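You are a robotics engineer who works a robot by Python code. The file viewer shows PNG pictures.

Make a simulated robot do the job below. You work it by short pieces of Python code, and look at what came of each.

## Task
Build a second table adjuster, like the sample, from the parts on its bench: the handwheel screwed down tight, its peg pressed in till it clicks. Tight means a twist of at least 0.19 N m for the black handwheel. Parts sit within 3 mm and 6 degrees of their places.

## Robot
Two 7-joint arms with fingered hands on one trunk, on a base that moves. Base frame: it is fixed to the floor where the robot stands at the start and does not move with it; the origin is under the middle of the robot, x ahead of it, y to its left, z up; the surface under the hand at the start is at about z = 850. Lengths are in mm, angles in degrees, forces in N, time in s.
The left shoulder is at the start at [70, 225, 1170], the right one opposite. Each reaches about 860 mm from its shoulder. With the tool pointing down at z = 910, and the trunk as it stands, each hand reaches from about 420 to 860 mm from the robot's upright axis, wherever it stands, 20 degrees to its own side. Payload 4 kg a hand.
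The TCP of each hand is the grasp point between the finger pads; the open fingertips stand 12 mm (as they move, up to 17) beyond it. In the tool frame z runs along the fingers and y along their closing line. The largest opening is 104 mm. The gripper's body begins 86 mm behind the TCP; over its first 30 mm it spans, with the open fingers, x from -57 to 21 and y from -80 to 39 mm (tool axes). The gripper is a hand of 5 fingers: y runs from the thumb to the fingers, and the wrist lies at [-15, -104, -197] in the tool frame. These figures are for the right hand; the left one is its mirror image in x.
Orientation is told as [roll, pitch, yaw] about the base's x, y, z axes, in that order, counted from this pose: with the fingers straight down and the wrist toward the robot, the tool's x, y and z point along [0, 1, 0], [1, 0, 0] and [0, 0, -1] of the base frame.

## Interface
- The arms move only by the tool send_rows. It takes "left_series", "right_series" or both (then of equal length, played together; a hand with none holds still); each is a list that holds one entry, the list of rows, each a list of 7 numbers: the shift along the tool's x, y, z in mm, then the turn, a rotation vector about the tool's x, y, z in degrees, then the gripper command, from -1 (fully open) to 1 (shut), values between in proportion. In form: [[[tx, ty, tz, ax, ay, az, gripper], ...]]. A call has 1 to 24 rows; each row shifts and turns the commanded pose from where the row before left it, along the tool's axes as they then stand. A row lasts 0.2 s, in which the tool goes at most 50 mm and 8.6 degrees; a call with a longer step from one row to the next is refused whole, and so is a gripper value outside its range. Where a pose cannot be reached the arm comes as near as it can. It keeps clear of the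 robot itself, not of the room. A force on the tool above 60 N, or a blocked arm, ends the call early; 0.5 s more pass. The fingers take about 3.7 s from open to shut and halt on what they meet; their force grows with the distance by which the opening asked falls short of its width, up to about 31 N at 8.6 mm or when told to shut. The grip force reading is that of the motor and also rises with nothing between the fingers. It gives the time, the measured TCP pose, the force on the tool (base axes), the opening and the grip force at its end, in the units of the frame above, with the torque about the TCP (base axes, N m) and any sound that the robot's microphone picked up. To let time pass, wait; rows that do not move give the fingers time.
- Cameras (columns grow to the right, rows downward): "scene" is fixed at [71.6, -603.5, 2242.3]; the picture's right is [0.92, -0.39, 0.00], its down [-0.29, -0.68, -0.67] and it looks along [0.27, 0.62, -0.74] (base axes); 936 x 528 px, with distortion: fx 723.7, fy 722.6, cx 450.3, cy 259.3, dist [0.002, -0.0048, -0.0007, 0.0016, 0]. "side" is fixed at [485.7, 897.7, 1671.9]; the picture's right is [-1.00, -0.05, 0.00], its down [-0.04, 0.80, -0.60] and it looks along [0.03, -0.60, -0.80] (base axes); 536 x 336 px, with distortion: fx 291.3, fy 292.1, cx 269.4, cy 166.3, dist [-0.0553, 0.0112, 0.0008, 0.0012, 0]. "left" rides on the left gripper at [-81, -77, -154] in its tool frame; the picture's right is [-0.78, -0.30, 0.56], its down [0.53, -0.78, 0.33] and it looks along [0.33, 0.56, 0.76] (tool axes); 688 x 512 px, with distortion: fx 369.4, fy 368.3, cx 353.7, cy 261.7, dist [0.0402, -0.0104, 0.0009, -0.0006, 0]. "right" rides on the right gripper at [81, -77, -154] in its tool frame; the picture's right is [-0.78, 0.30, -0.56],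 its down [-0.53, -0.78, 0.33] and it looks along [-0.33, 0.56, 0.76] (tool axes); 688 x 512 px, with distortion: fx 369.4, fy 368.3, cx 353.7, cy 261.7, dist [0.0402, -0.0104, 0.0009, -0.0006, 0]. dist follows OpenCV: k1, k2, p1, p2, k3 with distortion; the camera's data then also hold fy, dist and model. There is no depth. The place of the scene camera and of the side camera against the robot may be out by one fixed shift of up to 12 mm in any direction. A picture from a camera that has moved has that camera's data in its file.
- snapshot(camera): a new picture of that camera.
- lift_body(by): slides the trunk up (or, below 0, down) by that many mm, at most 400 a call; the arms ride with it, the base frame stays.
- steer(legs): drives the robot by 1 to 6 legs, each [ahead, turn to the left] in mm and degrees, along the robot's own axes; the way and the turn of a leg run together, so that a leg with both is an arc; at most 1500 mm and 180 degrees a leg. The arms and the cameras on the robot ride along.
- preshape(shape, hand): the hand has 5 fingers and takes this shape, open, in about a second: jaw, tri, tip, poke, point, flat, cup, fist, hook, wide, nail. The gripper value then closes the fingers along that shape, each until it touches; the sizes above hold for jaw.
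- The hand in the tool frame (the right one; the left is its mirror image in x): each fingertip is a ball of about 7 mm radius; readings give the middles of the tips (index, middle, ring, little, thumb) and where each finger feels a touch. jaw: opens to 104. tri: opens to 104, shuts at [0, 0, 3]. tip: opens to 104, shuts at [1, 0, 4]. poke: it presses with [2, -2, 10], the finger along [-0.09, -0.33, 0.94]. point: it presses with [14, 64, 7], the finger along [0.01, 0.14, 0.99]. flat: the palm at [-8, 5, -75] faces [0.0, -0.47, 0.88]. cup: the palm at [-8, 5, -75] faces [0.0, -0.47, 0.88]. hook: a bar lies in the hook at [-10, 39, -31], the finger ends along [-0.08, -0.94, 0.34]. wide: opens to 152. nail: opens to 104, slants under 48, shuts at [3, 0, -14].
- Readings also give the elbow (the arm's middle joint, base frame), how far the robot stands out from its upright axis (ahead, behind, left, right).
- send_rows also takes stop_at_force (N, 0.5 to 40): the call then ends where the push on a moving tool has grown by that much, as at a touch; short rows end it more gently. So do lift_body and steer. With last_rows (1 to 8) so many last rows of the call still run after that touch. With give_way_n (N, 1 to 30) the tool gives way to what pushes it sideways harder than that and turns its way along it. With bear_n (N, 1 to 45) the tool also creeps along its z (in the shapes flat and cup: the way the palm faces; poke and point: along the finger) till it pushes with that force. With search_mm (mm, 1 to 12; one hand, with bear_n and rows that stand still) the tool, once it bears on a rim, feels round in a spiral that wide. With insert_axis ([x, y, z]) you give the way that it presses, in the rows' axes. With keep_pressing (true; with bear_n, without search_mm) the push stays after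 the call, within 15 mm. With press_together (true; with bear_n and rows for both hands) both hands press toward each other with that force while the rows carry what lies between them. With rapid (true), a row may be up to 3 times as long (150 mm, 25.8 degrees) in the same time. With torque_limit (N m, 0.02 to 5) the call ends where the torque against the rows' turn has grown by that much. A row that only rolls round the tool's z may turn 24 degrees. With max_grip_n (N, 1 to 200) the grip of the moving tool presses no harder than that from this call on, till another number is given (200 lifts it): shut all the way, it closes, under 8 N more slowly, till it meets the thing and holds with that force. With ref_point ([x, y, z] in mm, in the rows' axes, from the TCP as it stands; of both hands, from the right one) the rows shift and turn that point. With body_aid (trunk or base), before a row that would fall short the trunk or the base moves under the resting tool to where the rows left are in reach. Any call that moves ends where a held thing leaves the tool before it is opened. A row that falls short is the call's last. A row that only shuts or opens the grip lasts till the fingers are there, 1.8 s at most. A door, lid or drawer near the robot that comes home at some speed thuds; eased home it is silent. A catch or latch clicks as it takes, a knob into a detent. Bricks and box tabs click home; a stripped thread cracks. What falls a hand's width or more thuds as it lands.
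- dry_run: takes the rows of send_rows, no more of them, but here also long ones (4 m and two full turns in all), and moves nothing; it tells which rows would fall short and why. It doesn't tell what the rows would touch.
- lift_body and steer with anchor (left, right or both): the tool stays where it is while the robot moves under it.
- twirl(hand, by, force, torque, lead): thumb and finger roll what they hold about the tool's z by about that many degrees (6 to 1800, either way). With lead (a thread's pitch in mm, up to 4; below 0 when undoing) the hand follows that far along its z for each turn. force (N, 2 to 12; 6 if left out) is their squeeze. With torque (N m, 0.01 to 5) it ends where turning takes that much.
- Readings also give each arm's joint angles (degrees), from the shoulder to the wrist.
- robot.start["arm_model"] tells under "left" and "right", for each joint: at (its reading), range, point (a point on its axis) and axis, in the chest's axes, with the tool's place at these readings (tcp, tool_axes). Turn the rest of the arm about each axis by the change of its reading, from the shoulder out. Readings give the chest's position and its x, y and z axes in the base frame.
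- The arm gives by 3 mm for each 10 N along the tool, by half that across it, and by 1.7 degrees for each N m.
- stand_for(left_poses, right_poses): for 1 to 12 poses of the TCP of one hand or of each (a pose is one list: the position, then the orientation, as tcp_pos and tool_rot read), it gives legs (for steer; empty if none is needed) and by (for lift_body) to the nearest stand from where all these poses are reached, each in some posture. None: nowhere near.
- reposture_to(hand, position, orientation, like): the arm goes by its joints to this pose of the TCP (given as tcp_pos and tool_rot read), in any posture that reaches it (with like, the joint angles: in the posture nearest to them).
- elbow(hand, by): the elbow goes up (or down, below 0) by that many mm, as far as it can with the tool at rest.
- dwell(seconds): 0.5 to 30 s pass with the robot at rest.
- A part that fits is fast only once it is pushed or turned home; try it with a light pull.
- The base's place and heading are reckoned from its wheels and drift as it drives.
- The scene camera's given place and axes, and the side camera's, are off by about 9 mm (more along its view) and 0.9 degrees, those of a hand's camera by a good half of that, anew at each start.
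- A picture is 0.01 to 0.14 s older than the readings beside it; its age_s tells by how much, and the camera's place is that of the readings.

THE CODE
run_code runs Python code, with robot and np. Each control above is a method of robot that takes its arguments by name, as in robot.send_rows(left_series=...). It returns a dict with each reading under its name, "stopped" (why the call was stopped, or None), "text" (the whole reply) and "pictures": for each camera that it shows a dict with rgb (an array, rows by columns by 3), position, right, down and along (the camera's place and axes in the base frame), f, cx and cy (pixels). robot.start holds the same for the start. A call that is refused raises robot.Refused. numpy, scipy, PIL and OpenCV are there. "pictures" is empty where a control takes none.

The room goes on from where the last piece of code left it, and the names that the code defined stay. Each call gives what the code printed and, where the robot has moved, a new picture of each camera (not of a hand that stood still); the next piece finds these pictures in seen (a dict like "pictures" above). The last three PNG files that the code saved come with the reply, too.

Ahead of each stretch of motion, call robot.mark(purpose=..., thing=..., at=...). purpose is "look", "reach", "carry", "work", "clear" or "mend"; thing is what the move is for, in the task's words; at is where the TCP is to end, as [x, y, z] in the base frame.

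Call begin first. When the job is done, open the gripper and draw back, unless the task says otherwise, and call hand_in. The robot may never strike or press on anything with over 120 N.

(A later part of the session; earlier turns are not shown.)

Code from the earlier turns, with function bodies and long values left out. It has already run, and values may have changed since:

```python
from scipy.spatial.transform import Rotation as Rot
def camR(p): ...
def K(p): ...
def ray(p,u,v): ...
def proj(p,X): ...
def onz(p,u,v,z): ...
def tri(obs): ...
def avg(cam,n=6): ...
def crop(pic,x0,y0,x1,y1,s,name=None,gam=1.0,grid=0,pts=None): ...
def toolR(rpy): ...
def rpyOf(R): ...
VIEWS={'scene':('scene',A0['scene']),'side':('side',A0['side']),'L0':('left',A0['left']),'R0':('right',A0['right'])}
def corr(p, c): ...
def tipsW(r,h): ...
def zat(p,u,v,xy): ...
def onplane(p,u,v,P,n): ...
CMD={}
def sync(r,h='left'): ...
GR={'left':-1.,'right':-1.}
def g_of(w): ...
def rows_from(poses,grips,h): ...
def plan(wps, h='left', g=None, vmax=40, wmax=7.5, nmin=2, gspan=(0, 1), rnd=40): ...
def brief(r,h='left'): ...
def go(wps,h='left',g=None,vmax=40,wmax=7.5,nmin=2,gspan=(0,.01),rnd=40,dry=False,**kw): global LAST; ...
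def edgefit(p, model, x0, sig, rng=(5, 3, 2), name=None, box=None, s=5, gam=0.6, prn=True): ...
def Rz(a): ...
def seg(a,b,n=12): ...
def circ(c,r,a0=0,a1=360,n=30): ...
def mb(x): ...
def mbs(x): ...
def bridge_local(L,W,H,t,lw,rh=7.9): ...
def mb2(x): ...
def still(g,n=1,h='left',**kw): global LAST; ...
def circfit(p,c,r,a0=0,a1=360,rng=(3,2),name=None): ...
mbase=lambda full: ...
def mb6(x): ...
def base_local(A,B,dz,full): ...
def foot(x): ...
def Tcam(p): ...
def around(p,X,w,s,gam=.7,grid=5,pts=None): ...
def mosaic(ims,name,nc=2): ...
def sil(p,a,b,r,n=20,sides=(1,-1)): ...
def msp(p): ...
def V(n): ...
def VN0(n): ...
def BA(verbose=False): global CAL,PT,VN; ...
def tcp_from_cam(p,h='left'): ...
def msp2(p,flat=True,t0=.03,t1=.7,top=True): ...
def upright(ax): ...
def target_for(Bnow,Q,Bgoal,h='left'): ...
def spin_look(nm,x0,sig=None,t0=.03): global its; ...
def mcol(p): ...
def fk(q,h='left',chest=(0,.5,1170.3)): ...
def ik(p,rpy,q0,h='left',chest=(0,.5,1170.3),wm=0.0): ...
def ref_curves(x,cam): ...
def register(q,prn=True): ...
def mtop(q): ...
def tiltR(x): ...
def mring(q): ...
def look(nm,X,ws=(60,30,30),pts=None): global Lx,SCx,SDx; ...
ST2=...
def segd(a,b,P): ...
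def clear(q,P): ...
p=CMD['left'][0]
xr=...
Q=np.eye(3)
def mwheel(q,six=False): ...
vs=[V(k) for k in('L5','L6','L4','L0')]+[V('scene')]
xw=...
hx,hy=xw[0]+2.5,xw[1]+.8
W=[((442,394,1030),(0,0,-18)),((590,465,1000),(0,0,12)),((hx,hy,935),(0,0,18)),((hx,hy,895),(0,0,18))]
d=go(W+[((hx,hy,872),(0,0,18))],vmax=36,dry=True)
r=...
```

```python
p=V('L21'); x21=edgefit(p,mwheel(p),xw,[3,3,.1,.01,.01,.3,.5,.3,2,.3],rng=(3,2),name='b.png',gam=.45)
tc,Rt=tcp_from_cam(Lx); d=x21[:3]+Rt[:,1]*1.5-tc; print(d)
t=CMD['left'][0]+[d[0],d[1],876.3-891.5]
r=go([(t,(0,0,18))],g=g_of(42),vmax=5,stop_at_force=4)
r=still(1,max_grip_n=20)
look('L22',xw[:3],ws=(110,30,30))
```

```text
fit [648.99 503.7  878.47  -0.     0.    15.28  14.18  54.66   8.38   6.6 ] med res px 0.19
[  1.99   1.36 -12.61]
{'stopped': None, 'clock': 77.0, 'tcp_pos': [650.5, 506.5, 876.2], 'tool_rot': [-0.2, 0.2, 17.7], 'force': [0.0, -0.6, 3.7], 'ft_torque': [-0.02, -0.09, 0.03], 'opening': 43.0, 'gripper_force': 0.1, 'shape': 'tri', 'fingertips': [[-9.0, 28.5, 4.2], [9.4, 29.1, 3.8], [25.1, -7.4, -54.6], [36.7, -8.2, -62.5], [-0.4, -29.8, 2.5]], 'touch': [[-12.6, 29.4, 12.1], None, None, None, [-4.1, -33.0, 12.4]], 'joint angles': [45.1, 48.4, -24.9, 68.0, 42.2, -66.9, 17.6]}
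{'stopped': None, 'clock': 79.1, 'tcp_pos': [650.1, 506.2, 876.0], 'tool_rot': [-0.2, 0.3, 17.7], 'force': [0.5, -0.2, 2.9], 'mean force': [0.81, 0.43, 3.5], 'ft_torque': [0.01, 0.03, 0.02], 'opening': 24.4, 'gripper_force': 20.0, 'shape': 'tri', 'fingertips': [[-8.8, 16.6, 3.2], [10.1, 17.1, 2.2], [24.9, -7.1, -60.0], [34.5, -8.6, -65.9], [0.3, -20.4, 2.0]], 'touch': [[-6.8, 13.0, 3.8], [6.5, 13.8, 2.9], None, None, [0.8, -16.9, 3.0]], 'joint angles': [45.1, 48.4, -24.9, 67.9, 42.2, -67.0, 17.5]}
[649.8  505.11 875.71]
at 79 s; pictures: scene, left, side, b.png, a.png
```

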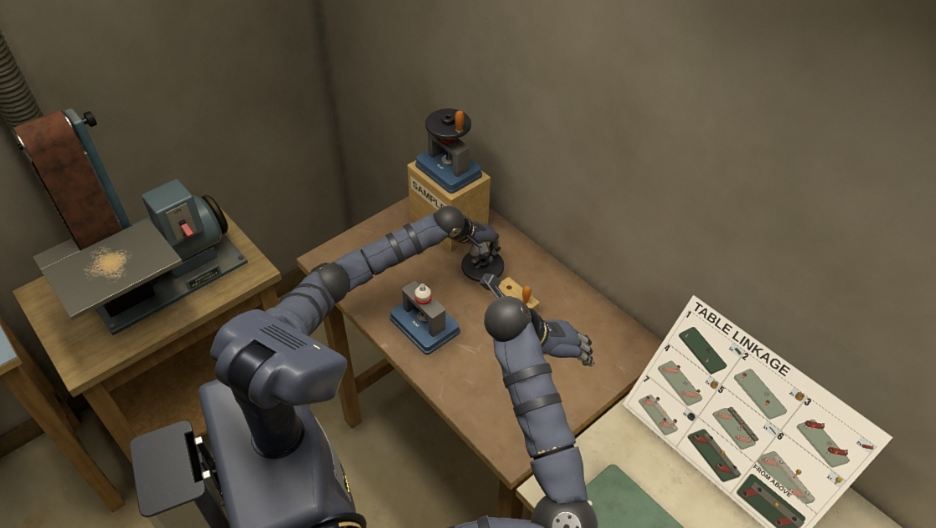

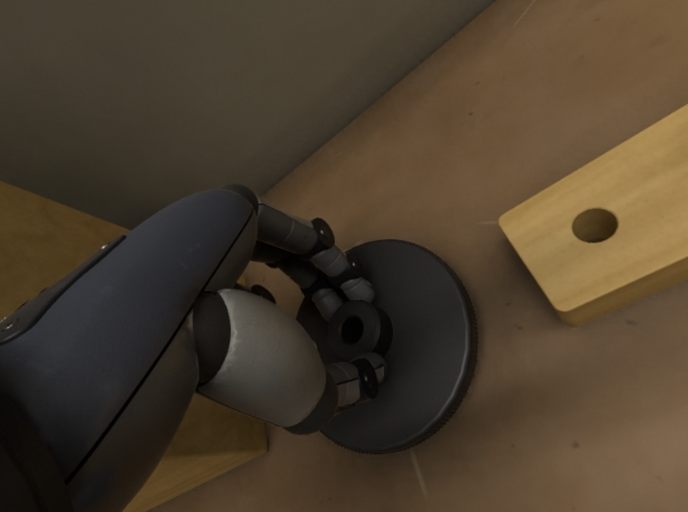

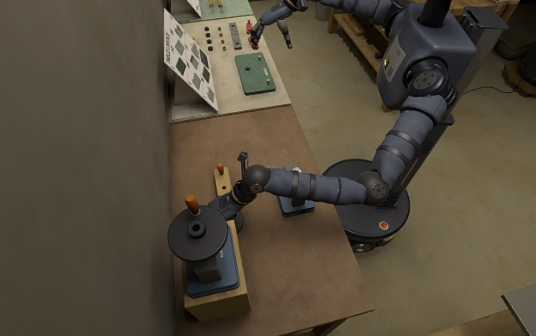

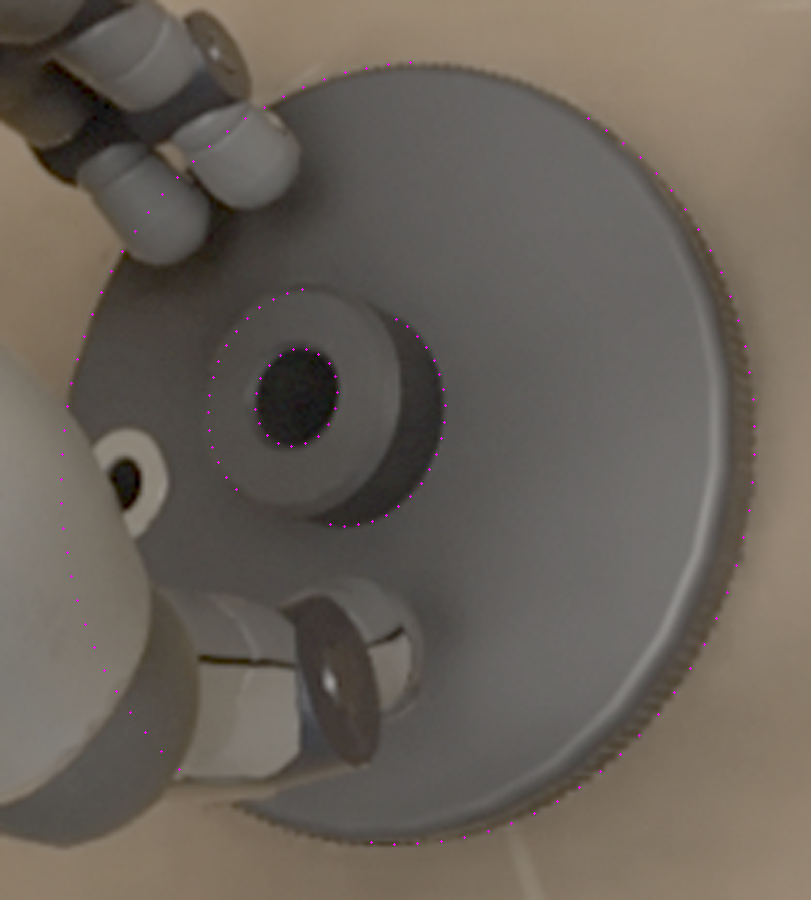

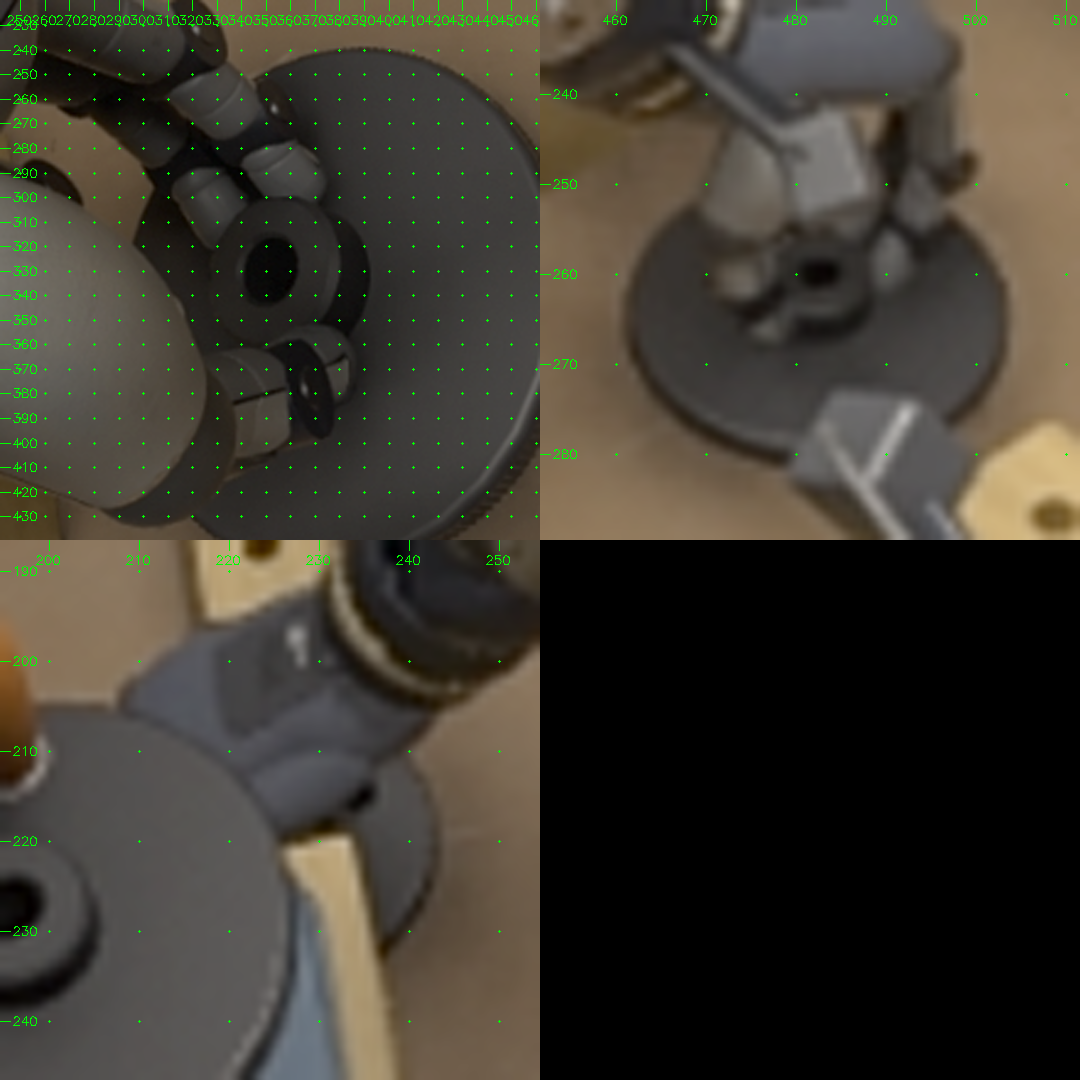

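```python
L22=V('L22')
def mwh(q,hand=True,dims=None):
    def m(x):
        c=x[:3]; az=np.degrees(np.arctan2(*(q['position']-c)[[1,0]])); rh,hh,rw,tw,rb,rt=(x[5:11] if dims is None else dims)
        if hand: cs=[circ((0,0,0),rb,n=24),circ((0,0,-hh),rh,az-15,az+70,14),circ((0,0,0),rt,az-15,az+120,20),circ((0,0,-hh-2),rw,az+100,az+135,16),circ((0,0,-hh-tw),rw,az-70,az+70,50)]
        else: cs=[circ((0,0,-hh-tw),rw,az-80,az+80,40),circ((0,0,-hh-2),rw,az+95,az+130,8),circ((0,0,-hh-2),rw,az-130,az-95,8)]
        return [k@tiltR(x).T+c for k in cs]
    return m
xw2=edgefit([(L22,mwh(L22)),(SCx,mwh(SCx,False))],None,[649,503.9,878.3,0,0,15.3,14,54,11,6.6,14.5],[2,2,.3,.1,.1,.5,.5,1,2,.5,1],rng=(3,2,1.5),name='b.png',gam=.45); WD=xw2[5:]
tc,Rt=tcp_from_cam(VIEWS['L22'][1]); WOFF=Rt.T@(xw2[:3]-tc); print(WOFF)
p=CMD['left'][0]; yaw=70
e=np.array([442,393.3,1040])-toolR((0,0,yaw))@[WOFF[0],WOFF[1],0]
W=[((p[0]-2,p[1]-2,955),(0,0,19)),((570,455,1050),(0,0,42)),(e,(0,0,yaw))]
d=go(W+[(e-[0,0,20],(0,0,yaw)),(e-[0,0,21],(0,0,-110))],vmax=32,dry=True)
if 'every row' in d['text']:
    robot.mark(purpose='carry',thing='handwheel',at=[e[0],e[1],1020])
    r=go(W,vmax=32)
    look('L23',[442,393,1025],ws=(130,40,40))
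    pr=V('L23')
    scr=dict(SCx); scr['position']=SCx['position']-[-.39,-.53,.21]; sdr=dict(SDx); sdr['position']=SDx['position']-[-.75,.12,.2]
    tc,Rt=tcp_from_cam(Lx); c0=tc+Rt@WOFF; print(c0)
    xh=edgefit(pr,mwh(pr,True,WD),[*c0,0,0],[2,2,.5,3,3],rng=(3,2,1.5),name='b.png',gam=.45)
    xf=edgefit([(scr,mwh(scr,False,WD)),(sdr,mwh(sdr,False,WD))],None,xh,[2,2,2,.5,.5],rng=(2,1.5),name='c.png')
```

```text
fit [648.99 505.49 876.14   0.04  -0.01  15.46  13.58  55.21   7.65   6.64  16.1 ] med res px 0.18
[ 0.61 -0.66 -0.42]
37 every row is in reach
left fingertips at the last pose, as now bent (base frame): [[427.0, 381.0, 1015.0], [445.0, 374.0, 1015.0], [468.0, 393.0, 1078.0], [477.0, 390.0, 1084.0], [449.0, 414.0, 1016.0]]
{'stopped': None, 'clock': 82.9, 'tcp_pos': [442.3, 393.0, 1039.4], 'tool_rot': [0.4, 0.5, 69.8], 'force': [0.1, -0.5, -3.3], 'ft_torque': [0.0, 0.01, 0.0], 'opening': 22.1, 'gripper_force': 20.0, 'shape': 'tri', 'fingertips': [[-9.8, 17.1, 4.0], [8.9, 18.3, 3.4], [25.6, -4.6, -66.1], [36.5, -5.2, -70.9], [0.2, -20.9, 3.1]], 'touch': [[-7.6, 12.6, 4.5], [7.1, 13.9, 2.6], None, None, [-0.1, -16.2, 2.6]], 'joint angles': [100.7, 71.8, -88.0, 123.3, 65.8, -115.5, 111.7]}
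[ 441.32  394.29 1038.79]
[ 440.52  393.88 1039.23]
fit [ 440.85  393.74 1038.76   -0.41    1.64] med res px 0.2
fit [ 441.5   393.11 1037.23   -0.95    1.29] med res px 0.09
at 83 s; pictures: scene, left, side, a.png, b.png, c.png
```

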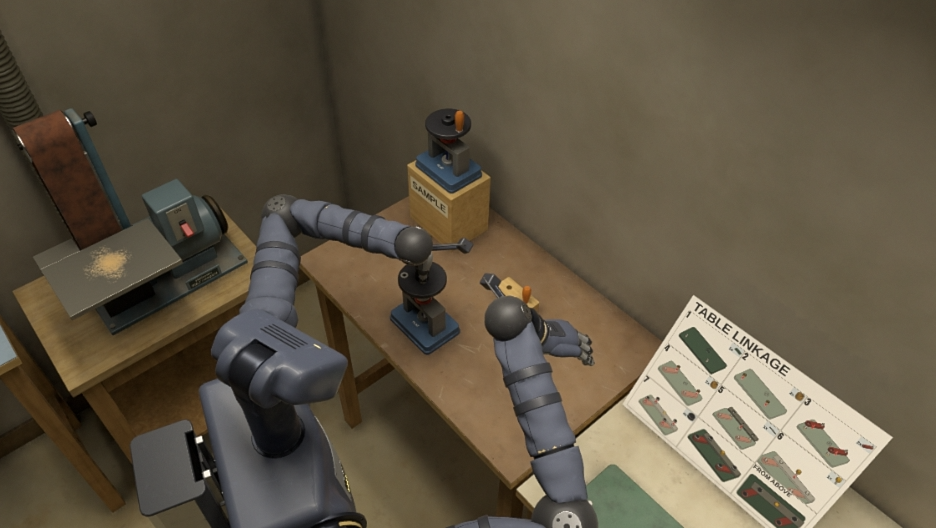

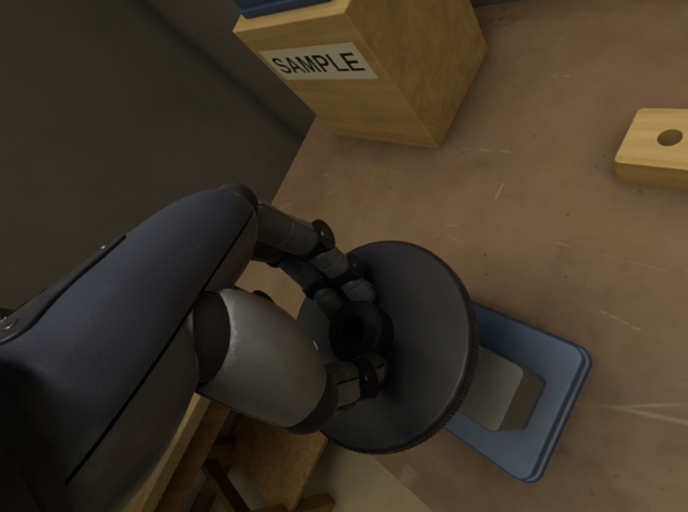

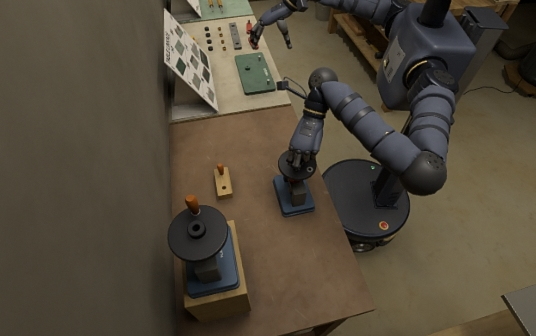

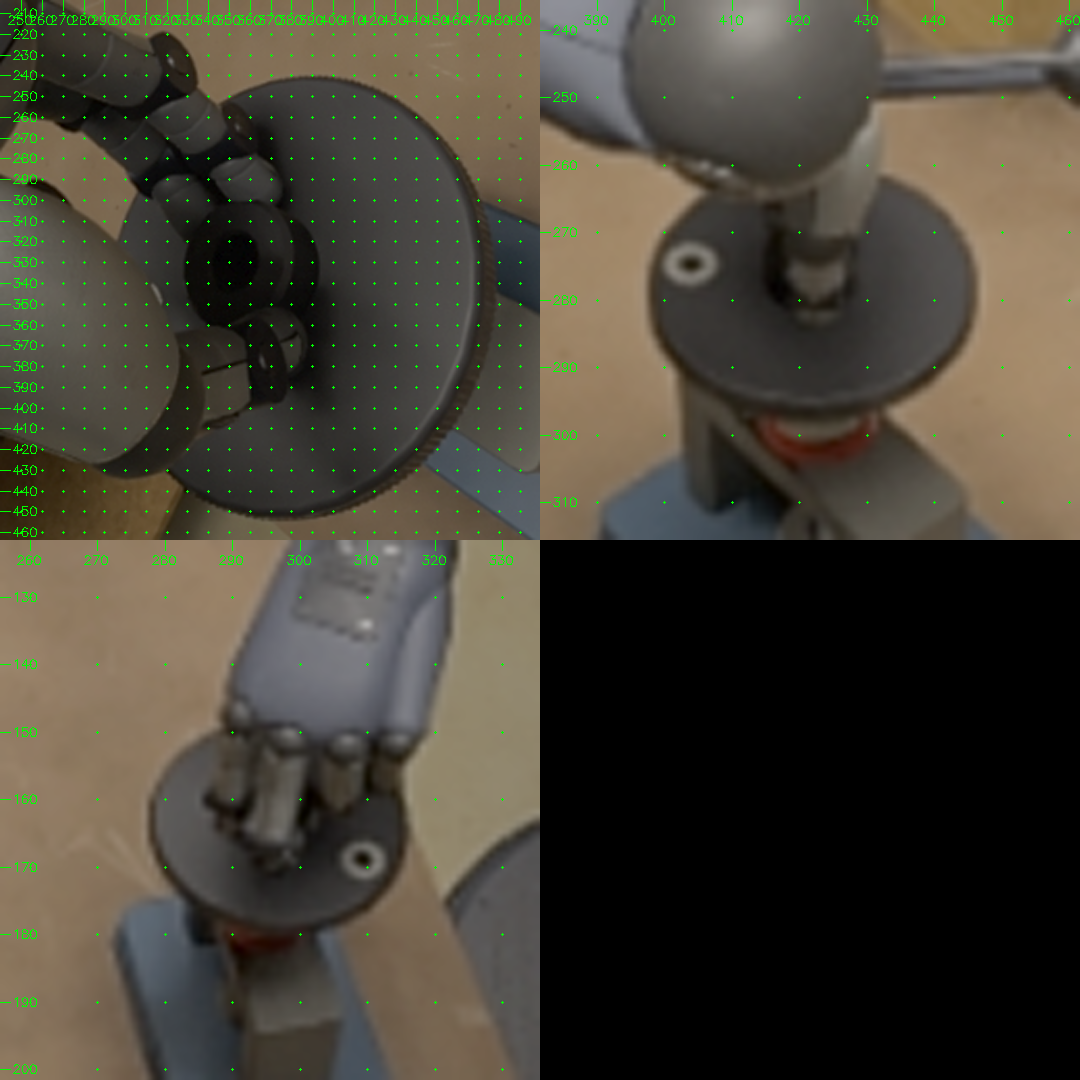

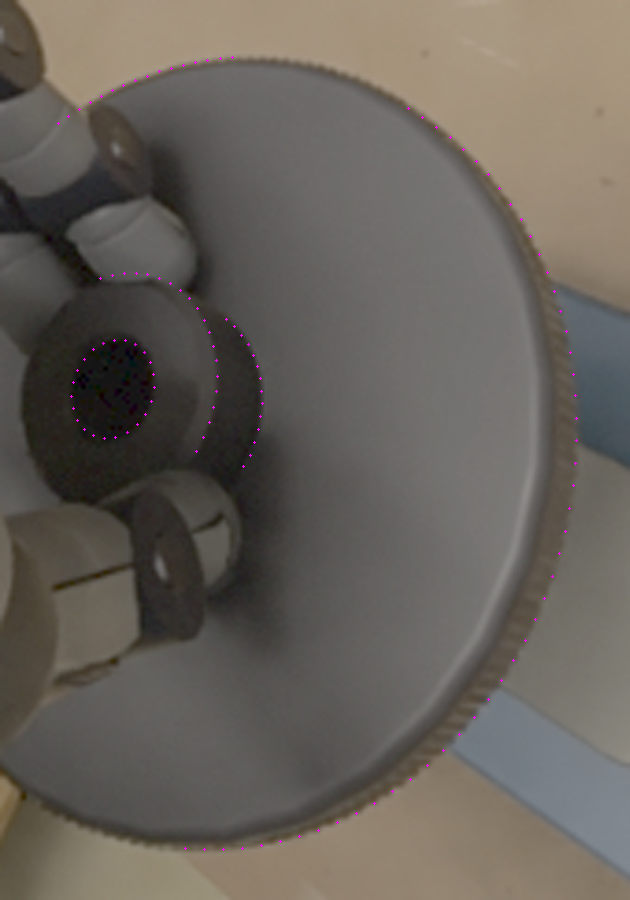

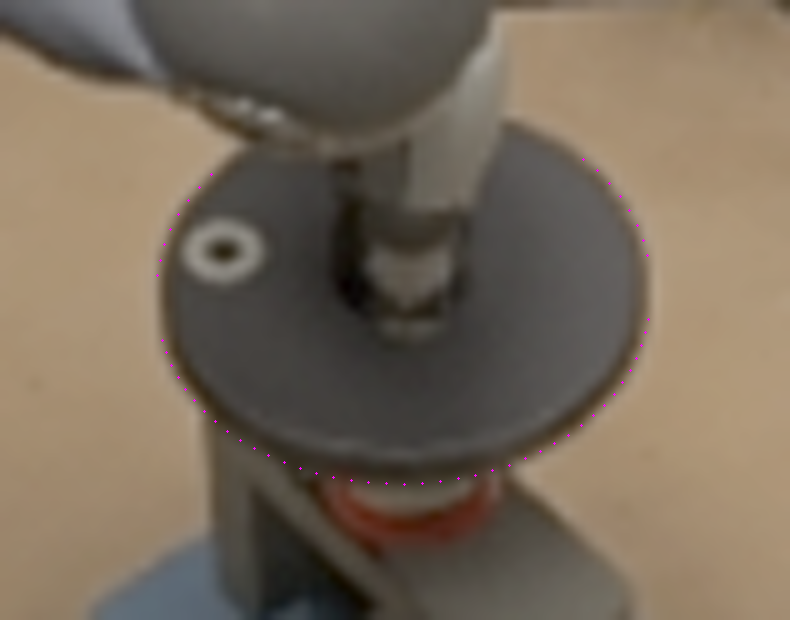

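```python
Q=Rz(-4)@Rot.from_rotvec(np.radians([.5,-1.3,0])).as_matrix()
cnow=np.array([441.2,393.4,1038])
r=go([target_for(cnow,Q,[442,393.3,1028]),target_for(cnow,Q,[442,393.3,1010])],vmax=3.5,wmax=2,rnd=1,stop_at_force=5)
print(r['text'][:400])
look('L24',[442,393,1015],ws=(130,40,40))
def wheel_state(nm):
    pr=V(nm); scr=dict(SCx); scr['position']=SCx['position']-[-.39,-.53,.21]; sdr=dict(SDx); sdr['position']=SDx['position']-[-.75,.12,.2]
    tc,Rt=tcp_from_cam(Lx); c0=tc+Rt@WOFF
    xh=edgefit(pr,mwh(pr,True,WD),[*c0,0,0],[2,2,.8,3,3],rng=(3,2,1.5),name='b.png',gam=.45)
    xf=edgefit([(scr,mwh(scr,False,WD)),(sdr,mwh(sdr,False,WD))],None,xh,[2,2,2,.5,.5],rng=(2,1.5))
    return xh,xf
xh,xf=wheel_state('L24')
```

```text
{'stopped': "stopped in row 7 (left hand): the force on the tool changed by as much as was asked; the commanded pose now lies on the row's line, as far along as the tool got", 'clock': 84.8, 'tcp_pos': [442.7, 392.1, 1025.9], 'tool_rot': [-0.9, -0.5, 65.7], 'force': [0.0, -0.1, -2.3], 'ft_torque': [0.01, 0.0, -0.02], 'opening': 21.8, 'gripper_force': 19.9, 'shape': 'tri', 'fingertips': [[-9.8, 17.1, 4.0], [8.9, 18.3, 3.4], [25.6, -4.6, -66.1], [36.5, -5.2, -70.9], [0.2, -20.9, 3.1]], 'touch': [[-6.8, 13.5, 4.1], [6.8, 13.2, 3.2], None, None, [-0.7, -15.9, 3.0]], 'joint angles': [98.7, 73.8, -88.6, 126.1, 62.1, -111.6, 109.9]}
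clock: 84.8
left_tcp_pos: [442.7, 392.1, 1025.9]
left_tool_rot: [-0.9, -0.5, 65.7]
left_force: [0.0, -0.1, -2.3]
left_ft_torque: [0.01, 0.0, -0.02]
left_opening: 21.8
left_gripper_force: 19.9
left_shape: tri
left_fingertips: [[-9.8, 17.1, 4.0], [8.9, 18.3, 3.4], [25.6, -4.6, -66.1], [36.5, -5.2, -70.9], [0.2, -20.9, 3.1]]
left_touch: [[-6.8, 13.5, 4.1], [6.8, 13.2, 3.2], -, -, [-0.7, -15.9, 3.0]]

[ 443.29  392.52 1024.53]
fit [ 442.7   392.05 1024.36    0.49    0.42] med res px 0.11
fit [ 442.    392.42 1023.32   -0.45    0.24] med res px 0.03
at 85 s; pictures: scene, left, side, a.png, b.png
```

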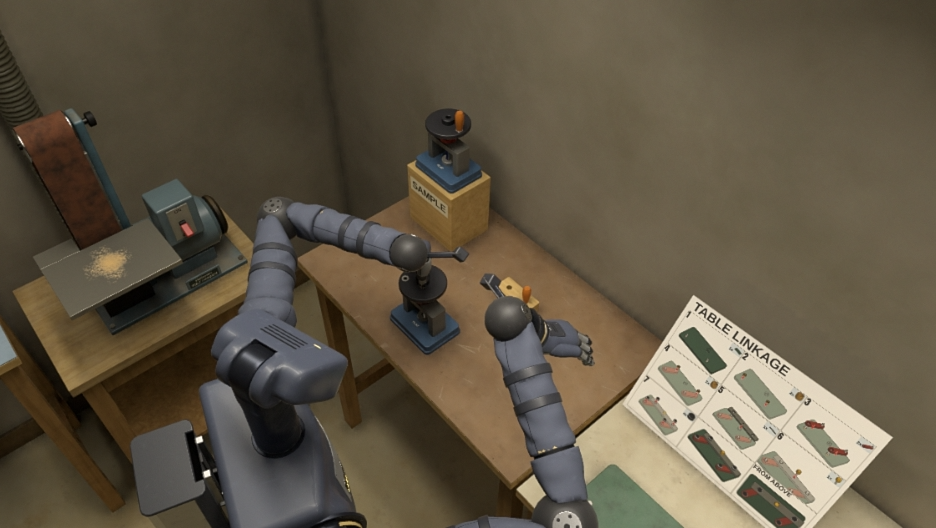

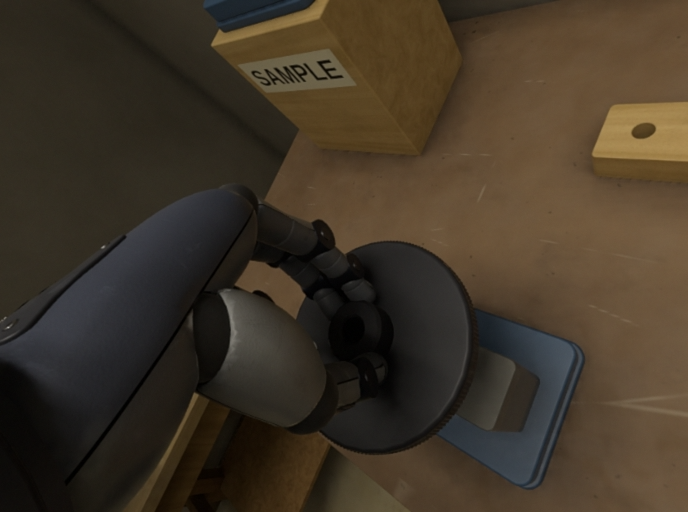

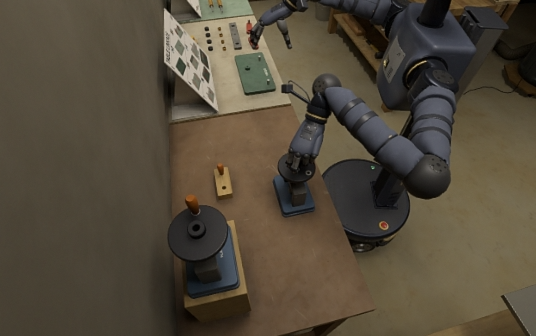

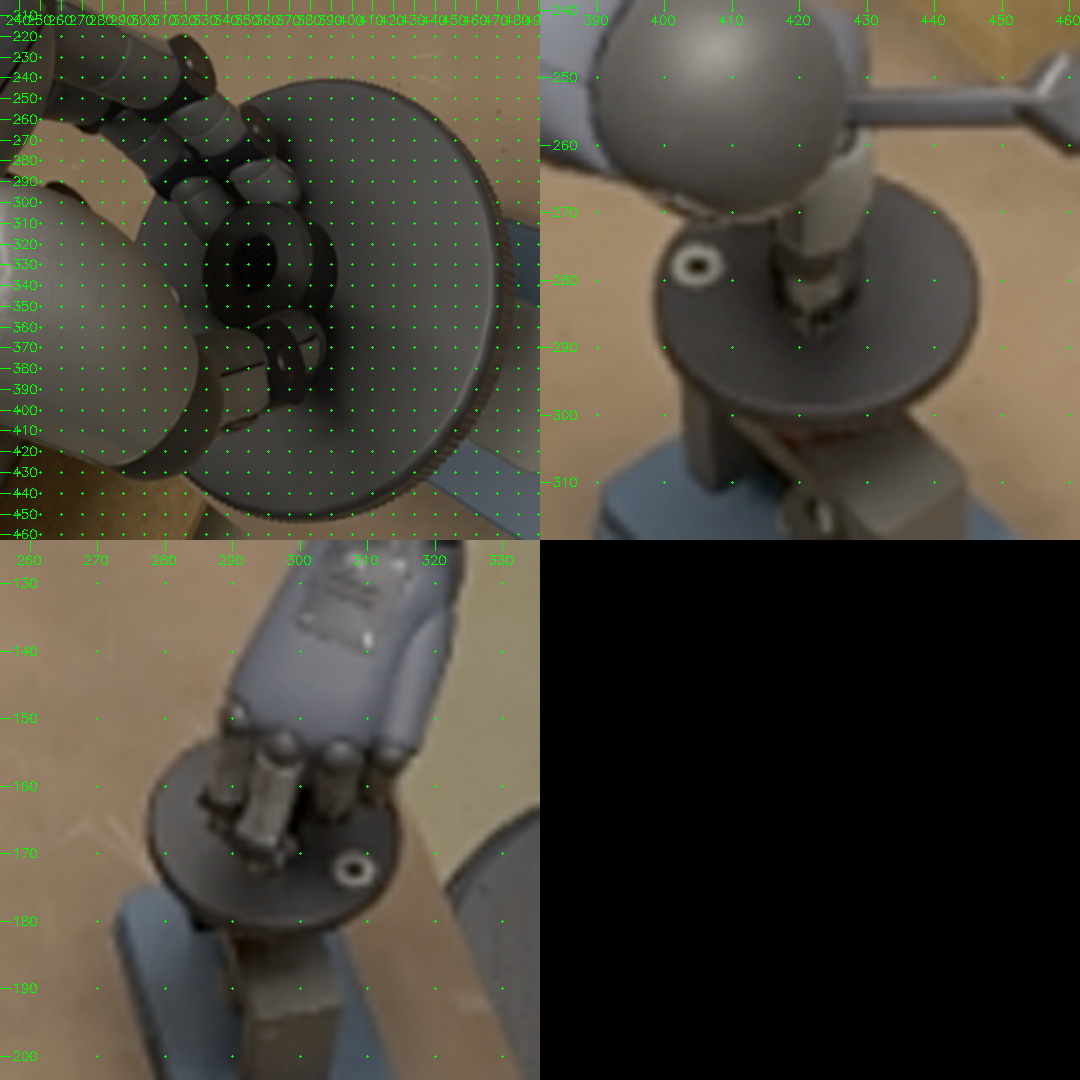

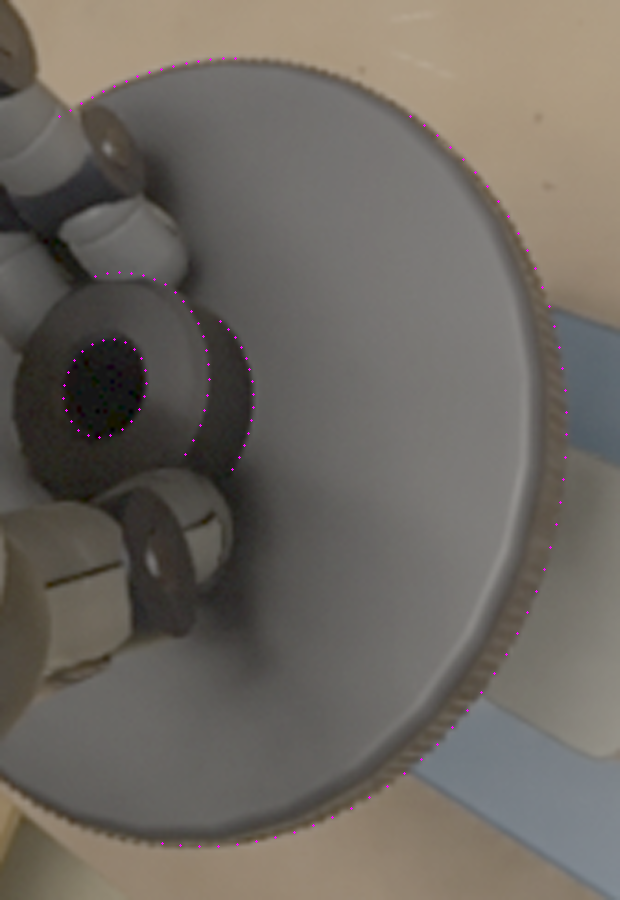

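```python
robot.mark(purpose='work',thing='handwheel',at=[442.7,393,1021])
r=still(1,3,bear_n=7,search_mm=3)
print([l for l in r['text'].split('\n') if not l.startswith(('left_','right_'))])
look('L25',[442,393,1015],ws=(130,40,40)); xh,xf=wheel_state('L25')
```

```text
{'stopped': None, 'clock': 101.8, 'tcp_pos': [441.8, 395.1, 1025.7], 'tool_rot': [-0.9, -0.4, 65.7], 'force': [-0.2, -2.2, -2.8], 'mean force': [0.2, 0.72, 1.11], 'ft_torque': [-0.03, 0.01, 0.03], 'opening': 21.2, 'gripper_force': 19.6, 'shape': 'tri', 'fingertips': [[-9.8, 17.1, 4.0], [9.5, 17.6, 3.2], [25.6, -4.6, -66.1], [36.5, -5.2, -70.9], [-0.8, -21.2, 3.1]], 'touch': [[-7.2, 12.7, 3.8], [6.7, 13.6, 3.4], None, None, [-1.0, -16.2, 2.7]], 'joint angles': [96.0, 74.2, -85.4, 126.3, 61.7, -112.2, 109.3]}
['clock: 101.8', "left joints allow a turn about the tool's z of: [270.0, -70.0]", 'the left tool went since the first touch: [-1.4, 1.5, 0.5]', 'trunk travel left (down, up): [-662.0, 278.0]', 'robot x, y, heading: [-6.4, 0.4, -0.1]', 'stands out: [612.0, 270.0, 606.0, 357.0]', 'chest position: [1.9, -0.4, 1165.9]', 'chest axes: [[1.0, -0.0001, -0.0004], [0.0001, 1.0, -0.0001], [0.0004, 0.0001, 1.0]]']
[ 439.24  394.44 1024.22]
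fit [ 438.87  393.79 1024.02   -0.11   -0.08] med res px 0.15
fit [ 440.46  393.26 1023.39   -0.76   -0.19] med res px 0.06
at 102 s; pictures: scene, side, a.png, b.png
```

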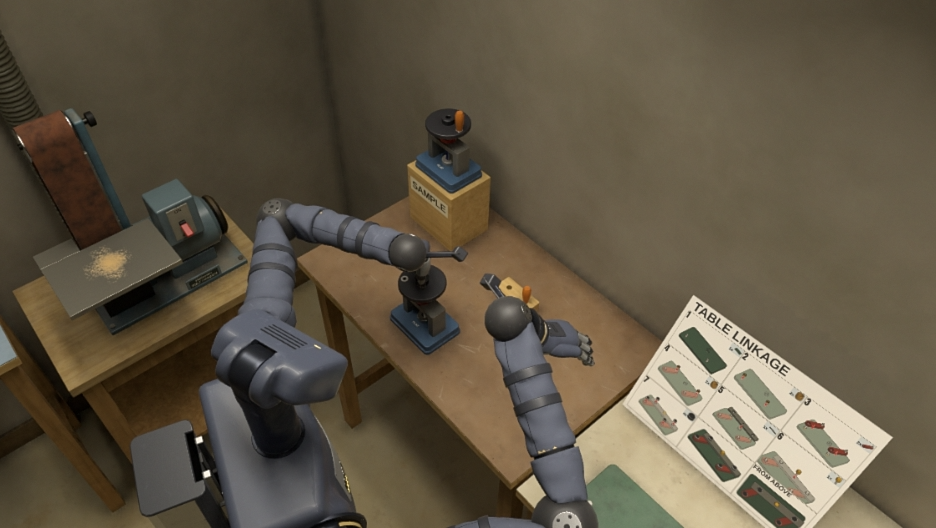

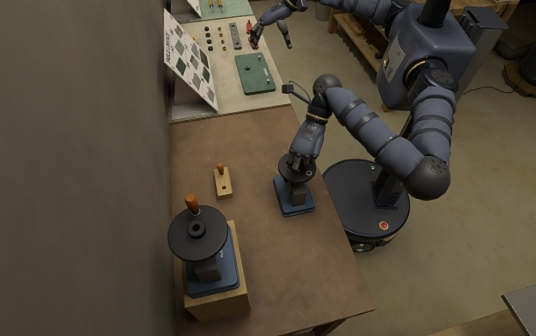

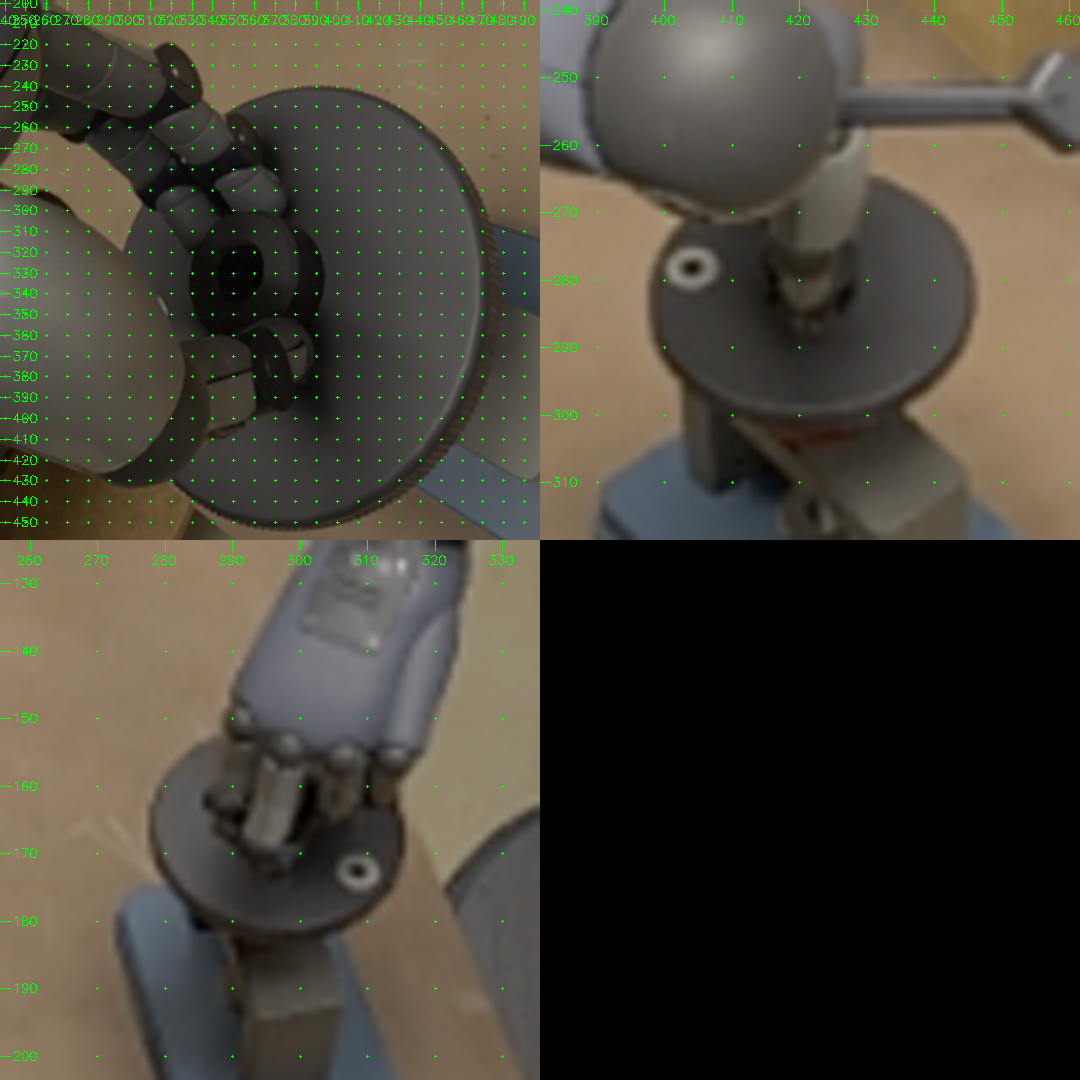

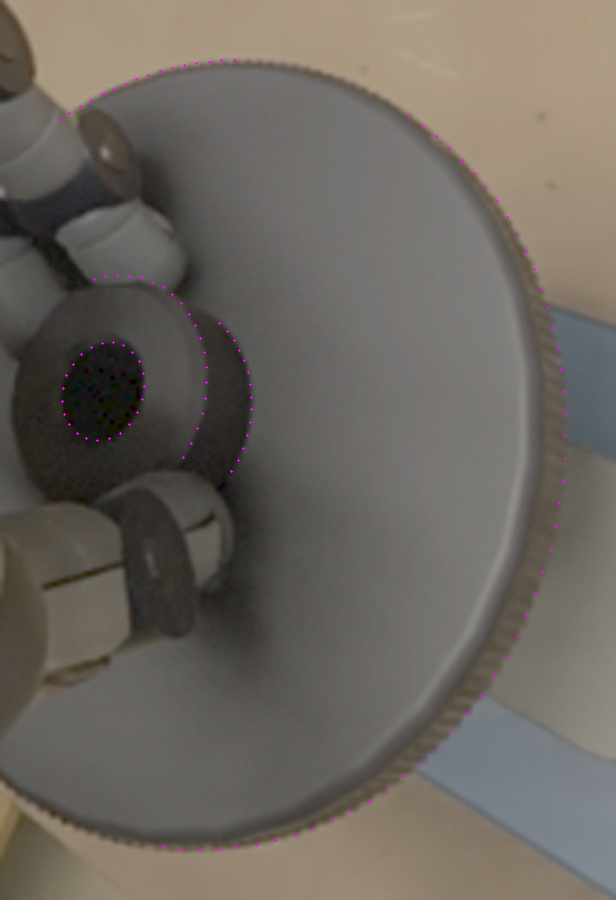

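```python
CMD['left']=(np.array([441.0,394.4,1025]),CMD['left'][1])
cnow=np.array([440.3,393.6,1023.7]); C=[441.3,392.8,1023.7]
W=[target_for(cnow,Rz(-a),C) for a in(16,60,115,170)]
r=go(W,wmax=8.3,rnd=1,bear_n=6,torque_limit=.15)
print([l for l in r['text'].split('\n') if not l.startswith(('left_','right_'))],r['left_elbow'])
look('L26',[442,393,1015],ws=(130,40,40)); xh,xf=wheel_state('L26')
```

```text
{'stopped': None, 'clock': 106.9, 'tcp_pos': [439.4, 393.4, 1023.6], 'tool_rot': [-0.6, -0.6, -104.4], 'force': [0.5, 0.0, 2.2], 'ft_torque': [0.08, 0.02, 0.05], 'opening': 21.3, 'gripper_force': 20.2, 'shape': 'tri', 'fingertips': [[-9.5, 15.9, 4.6], [9.5, 17.6, 3.2], [25.6, -4.6, -66.1], [36.5, -5.2, -70.9], [0.9, -21.0, 3.1]], 'touch': [[-6.9, 13.0, 3.5], [7.0, 13.9, 2.8], None, None, [0.2, -17.3, 4.5]], 'joint angles': [87.3, 73.8, -77.2, 86.1, 126.8, -99.9, -85.1]}
['clock: 106.9', "left joints allow a turn about the tool's z of: [90.0, -240.0]", 'trunk travel left (down, up): [-662.0, 278.0]', 'robot x, y, heading: [-6.4, 0.4, -0.1]', 'stands out: [612.0, 270.0, 597.0, 357.0]', 'chest position: [-0.4, 0.3, 1167.7]', 'chest axes: [[1.0, 0.0, 0.0002], [0.0, 1.0, 0.0], [-0.0002, 0.0, 1.0]]'] [180.1, 535.2, 1167.4]
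[ 440.89  391.74 1023.67]
fit [ 441.9   392.3  1023.71   -0.45   -0.49] med res px 0.15
fit [ 441.36  392.44 1022.36   -0.19   -0.11] med res px 0.03
at 107 s; pictures: scene, left, side, a.png, b.png
```

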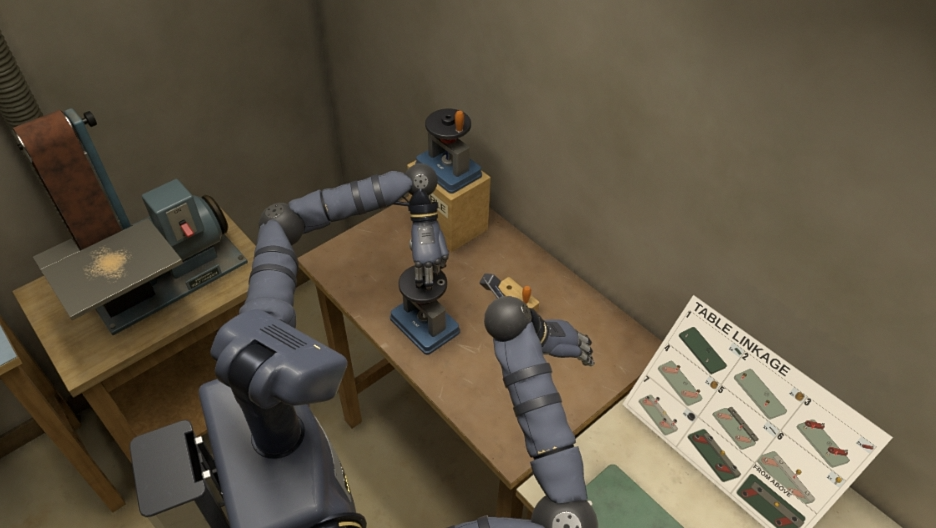

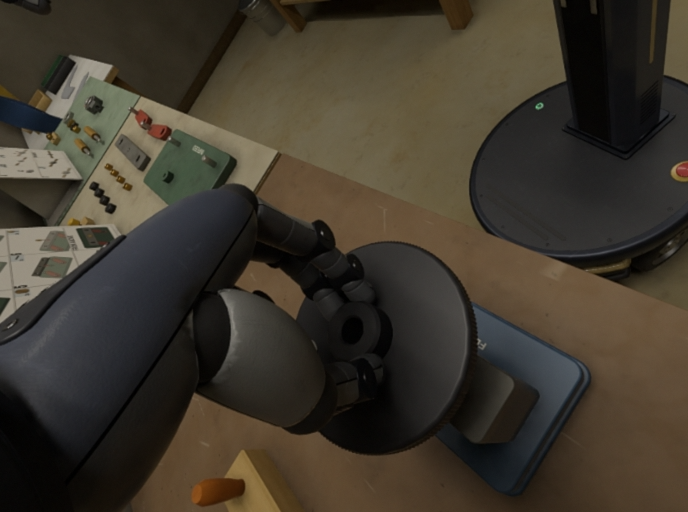

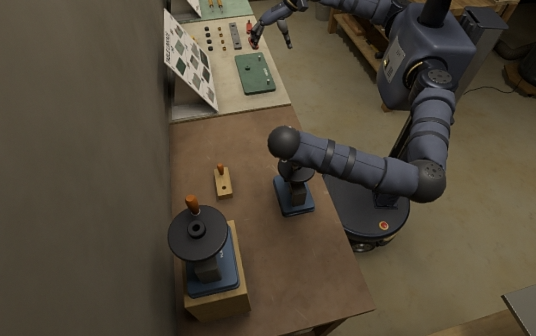

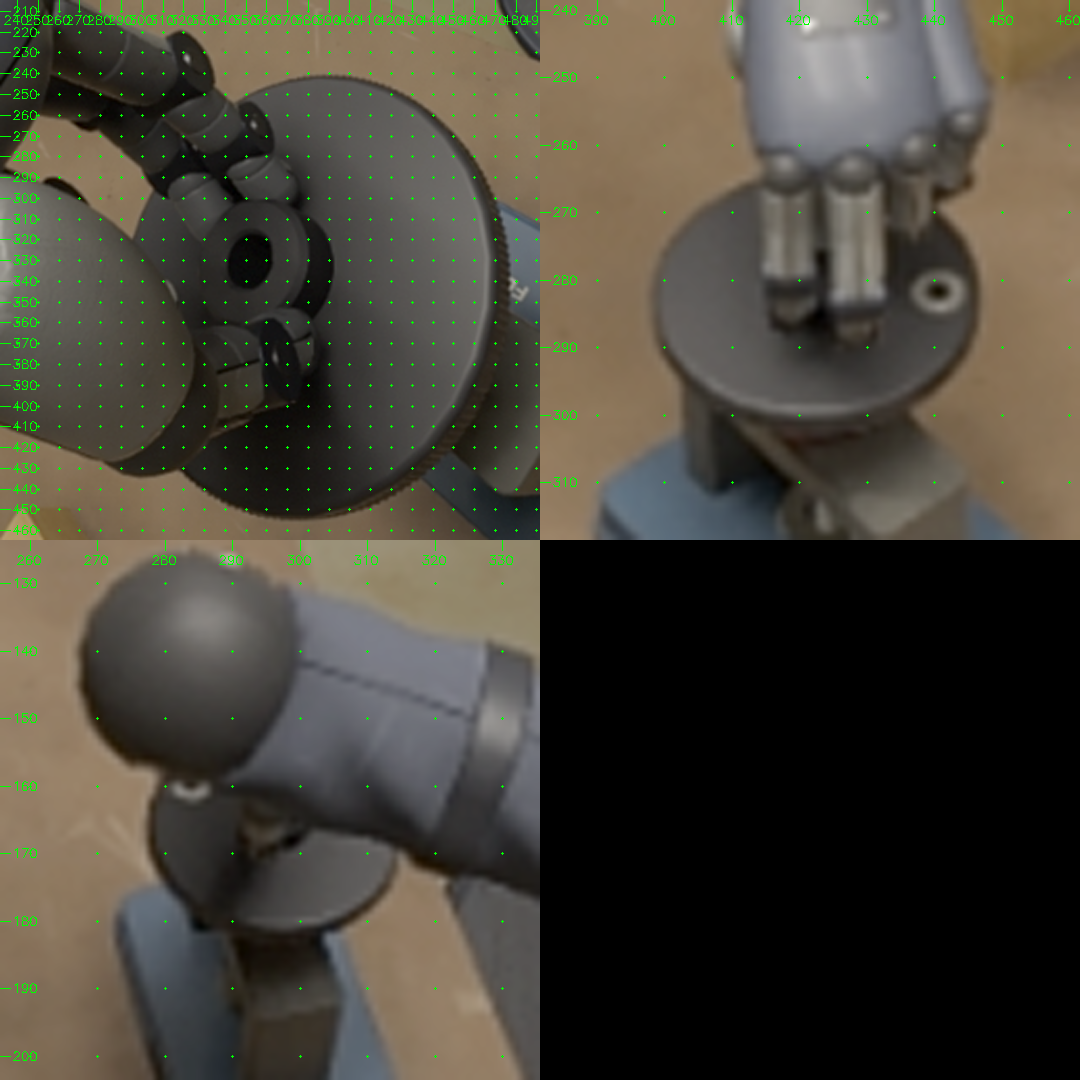

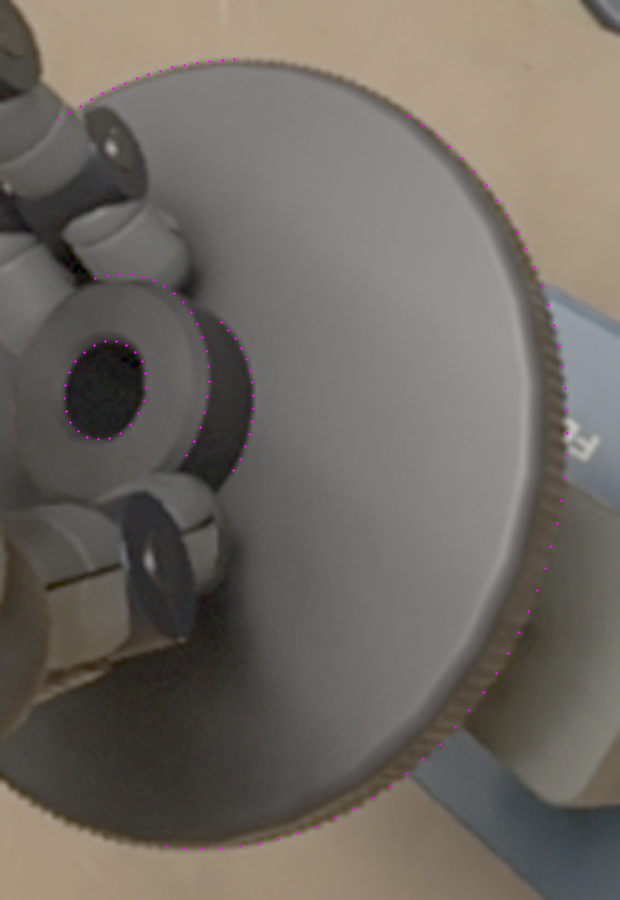

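```python
robot.mark(purpose='work',thing='handwheel',at=[441.4,392.5,1013])
g=g_of(46)
r=robot.send_rows(left_series=[[[0,0,-1.5,0,0,0,1],[0,0,0,0,0,0,g],[0,0,-3,0,0,0,g],[0,0,-3,0,0,0,g]]]); GR['left']=g; brief(r)
r=robot.preshape(shape='tip',hand='left'); GR['left']=-1; LAST=r; brief(r); sync(r)
look('L27',[442,393,1015],ws=(130,40,40))
def wheel_free(nm,z0):
    pr=V(nm); scr=dict(SCx); scr['position']=SCx['position']-[-.39,-.53,.21]; sdr=dict(SDx); sdr['position']=SDx['position']-[-.75,.12,.2]
    xf=edgefit([(scr,mwh(scr,False,WD)),(sdr,mwh(sdr,False,WD))],None,[441.4,392.5,z0,0,0],[1.5,1.5,4,.5,.5],rng=(2.5,2,1.5))
    xh=edgefit(pr,mwh(pr,True,WD),xf+[0,0,1,0,0],[2,2,1.5,3,3],rng=(4,2.5,1.5),name='b.png',gam=.45)
    tc,Rt=tcp_from_cam(Lx); print('hub top in tool',Rt.T@(xh[:3]-tc))
    return xh,xf
xh,xf=wheel_free('L27',1022.4)
```

```text
{'stopped': None, 'clock': 109.0, 'tcp_pos': [440.3, 392.1, 1029.0], 'tool_rot': [-0.9, -0.7, -104.1], 'force': [-0.4, 0.5, -0.4], 'ft_torque': [0.01, 0.01, 0.01], 'opening': 46.0, 'gripper_force': 0.0, 'shape': 'tri', 'fingertips': [[-8.5, 28.4, 4.0], [7.8, 29.8, 4.3], [25.0, -7.2, -55.0], [36.7, -7.8, -62.6], [-0.3, -31.2, 2.5]], 'joint angles': [87.7, 73.6, -76.9, 85.9, 126.9, -100.5, -84.4]}
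{'stopped': None, 'clock': 109.9, 'tcp_pos': [441.1, 391.4, 1029.4], 'tool_rot': [-0.9, -0.6, -104.1], 'force': [-0.1, 0.2, 1.0], 'ft_torque': [0.01, -0.03, -0.02], 'opening': 91.4, 'gripper_force': 0.0, 'shape': 'tip', 'fingertips': [[-0.8, 56.9, 3.0], [8.9, -3.3, -43.1], [25.0, -7.2, -55.0], [36.7, -7.8, -62.6], [0.2, -58.5, 1.6]], 'joint angles': [87.8, 73.6, -76.8, 86.0, 126.9, -100.5, -84.3]}
[ 440.32  391.14 1029.4 ]
fit [ 442.32  394.34 1024.37   -5.71    3.17] med res px 0.11
fit [ 441.04  392.39 1024.15   -0.4    -0.23] med res px 0.11
hub top in tool [ 0.45 -1.45  5.23]
at 111 s; pictures: scene, left, side, a.png, b.png
```

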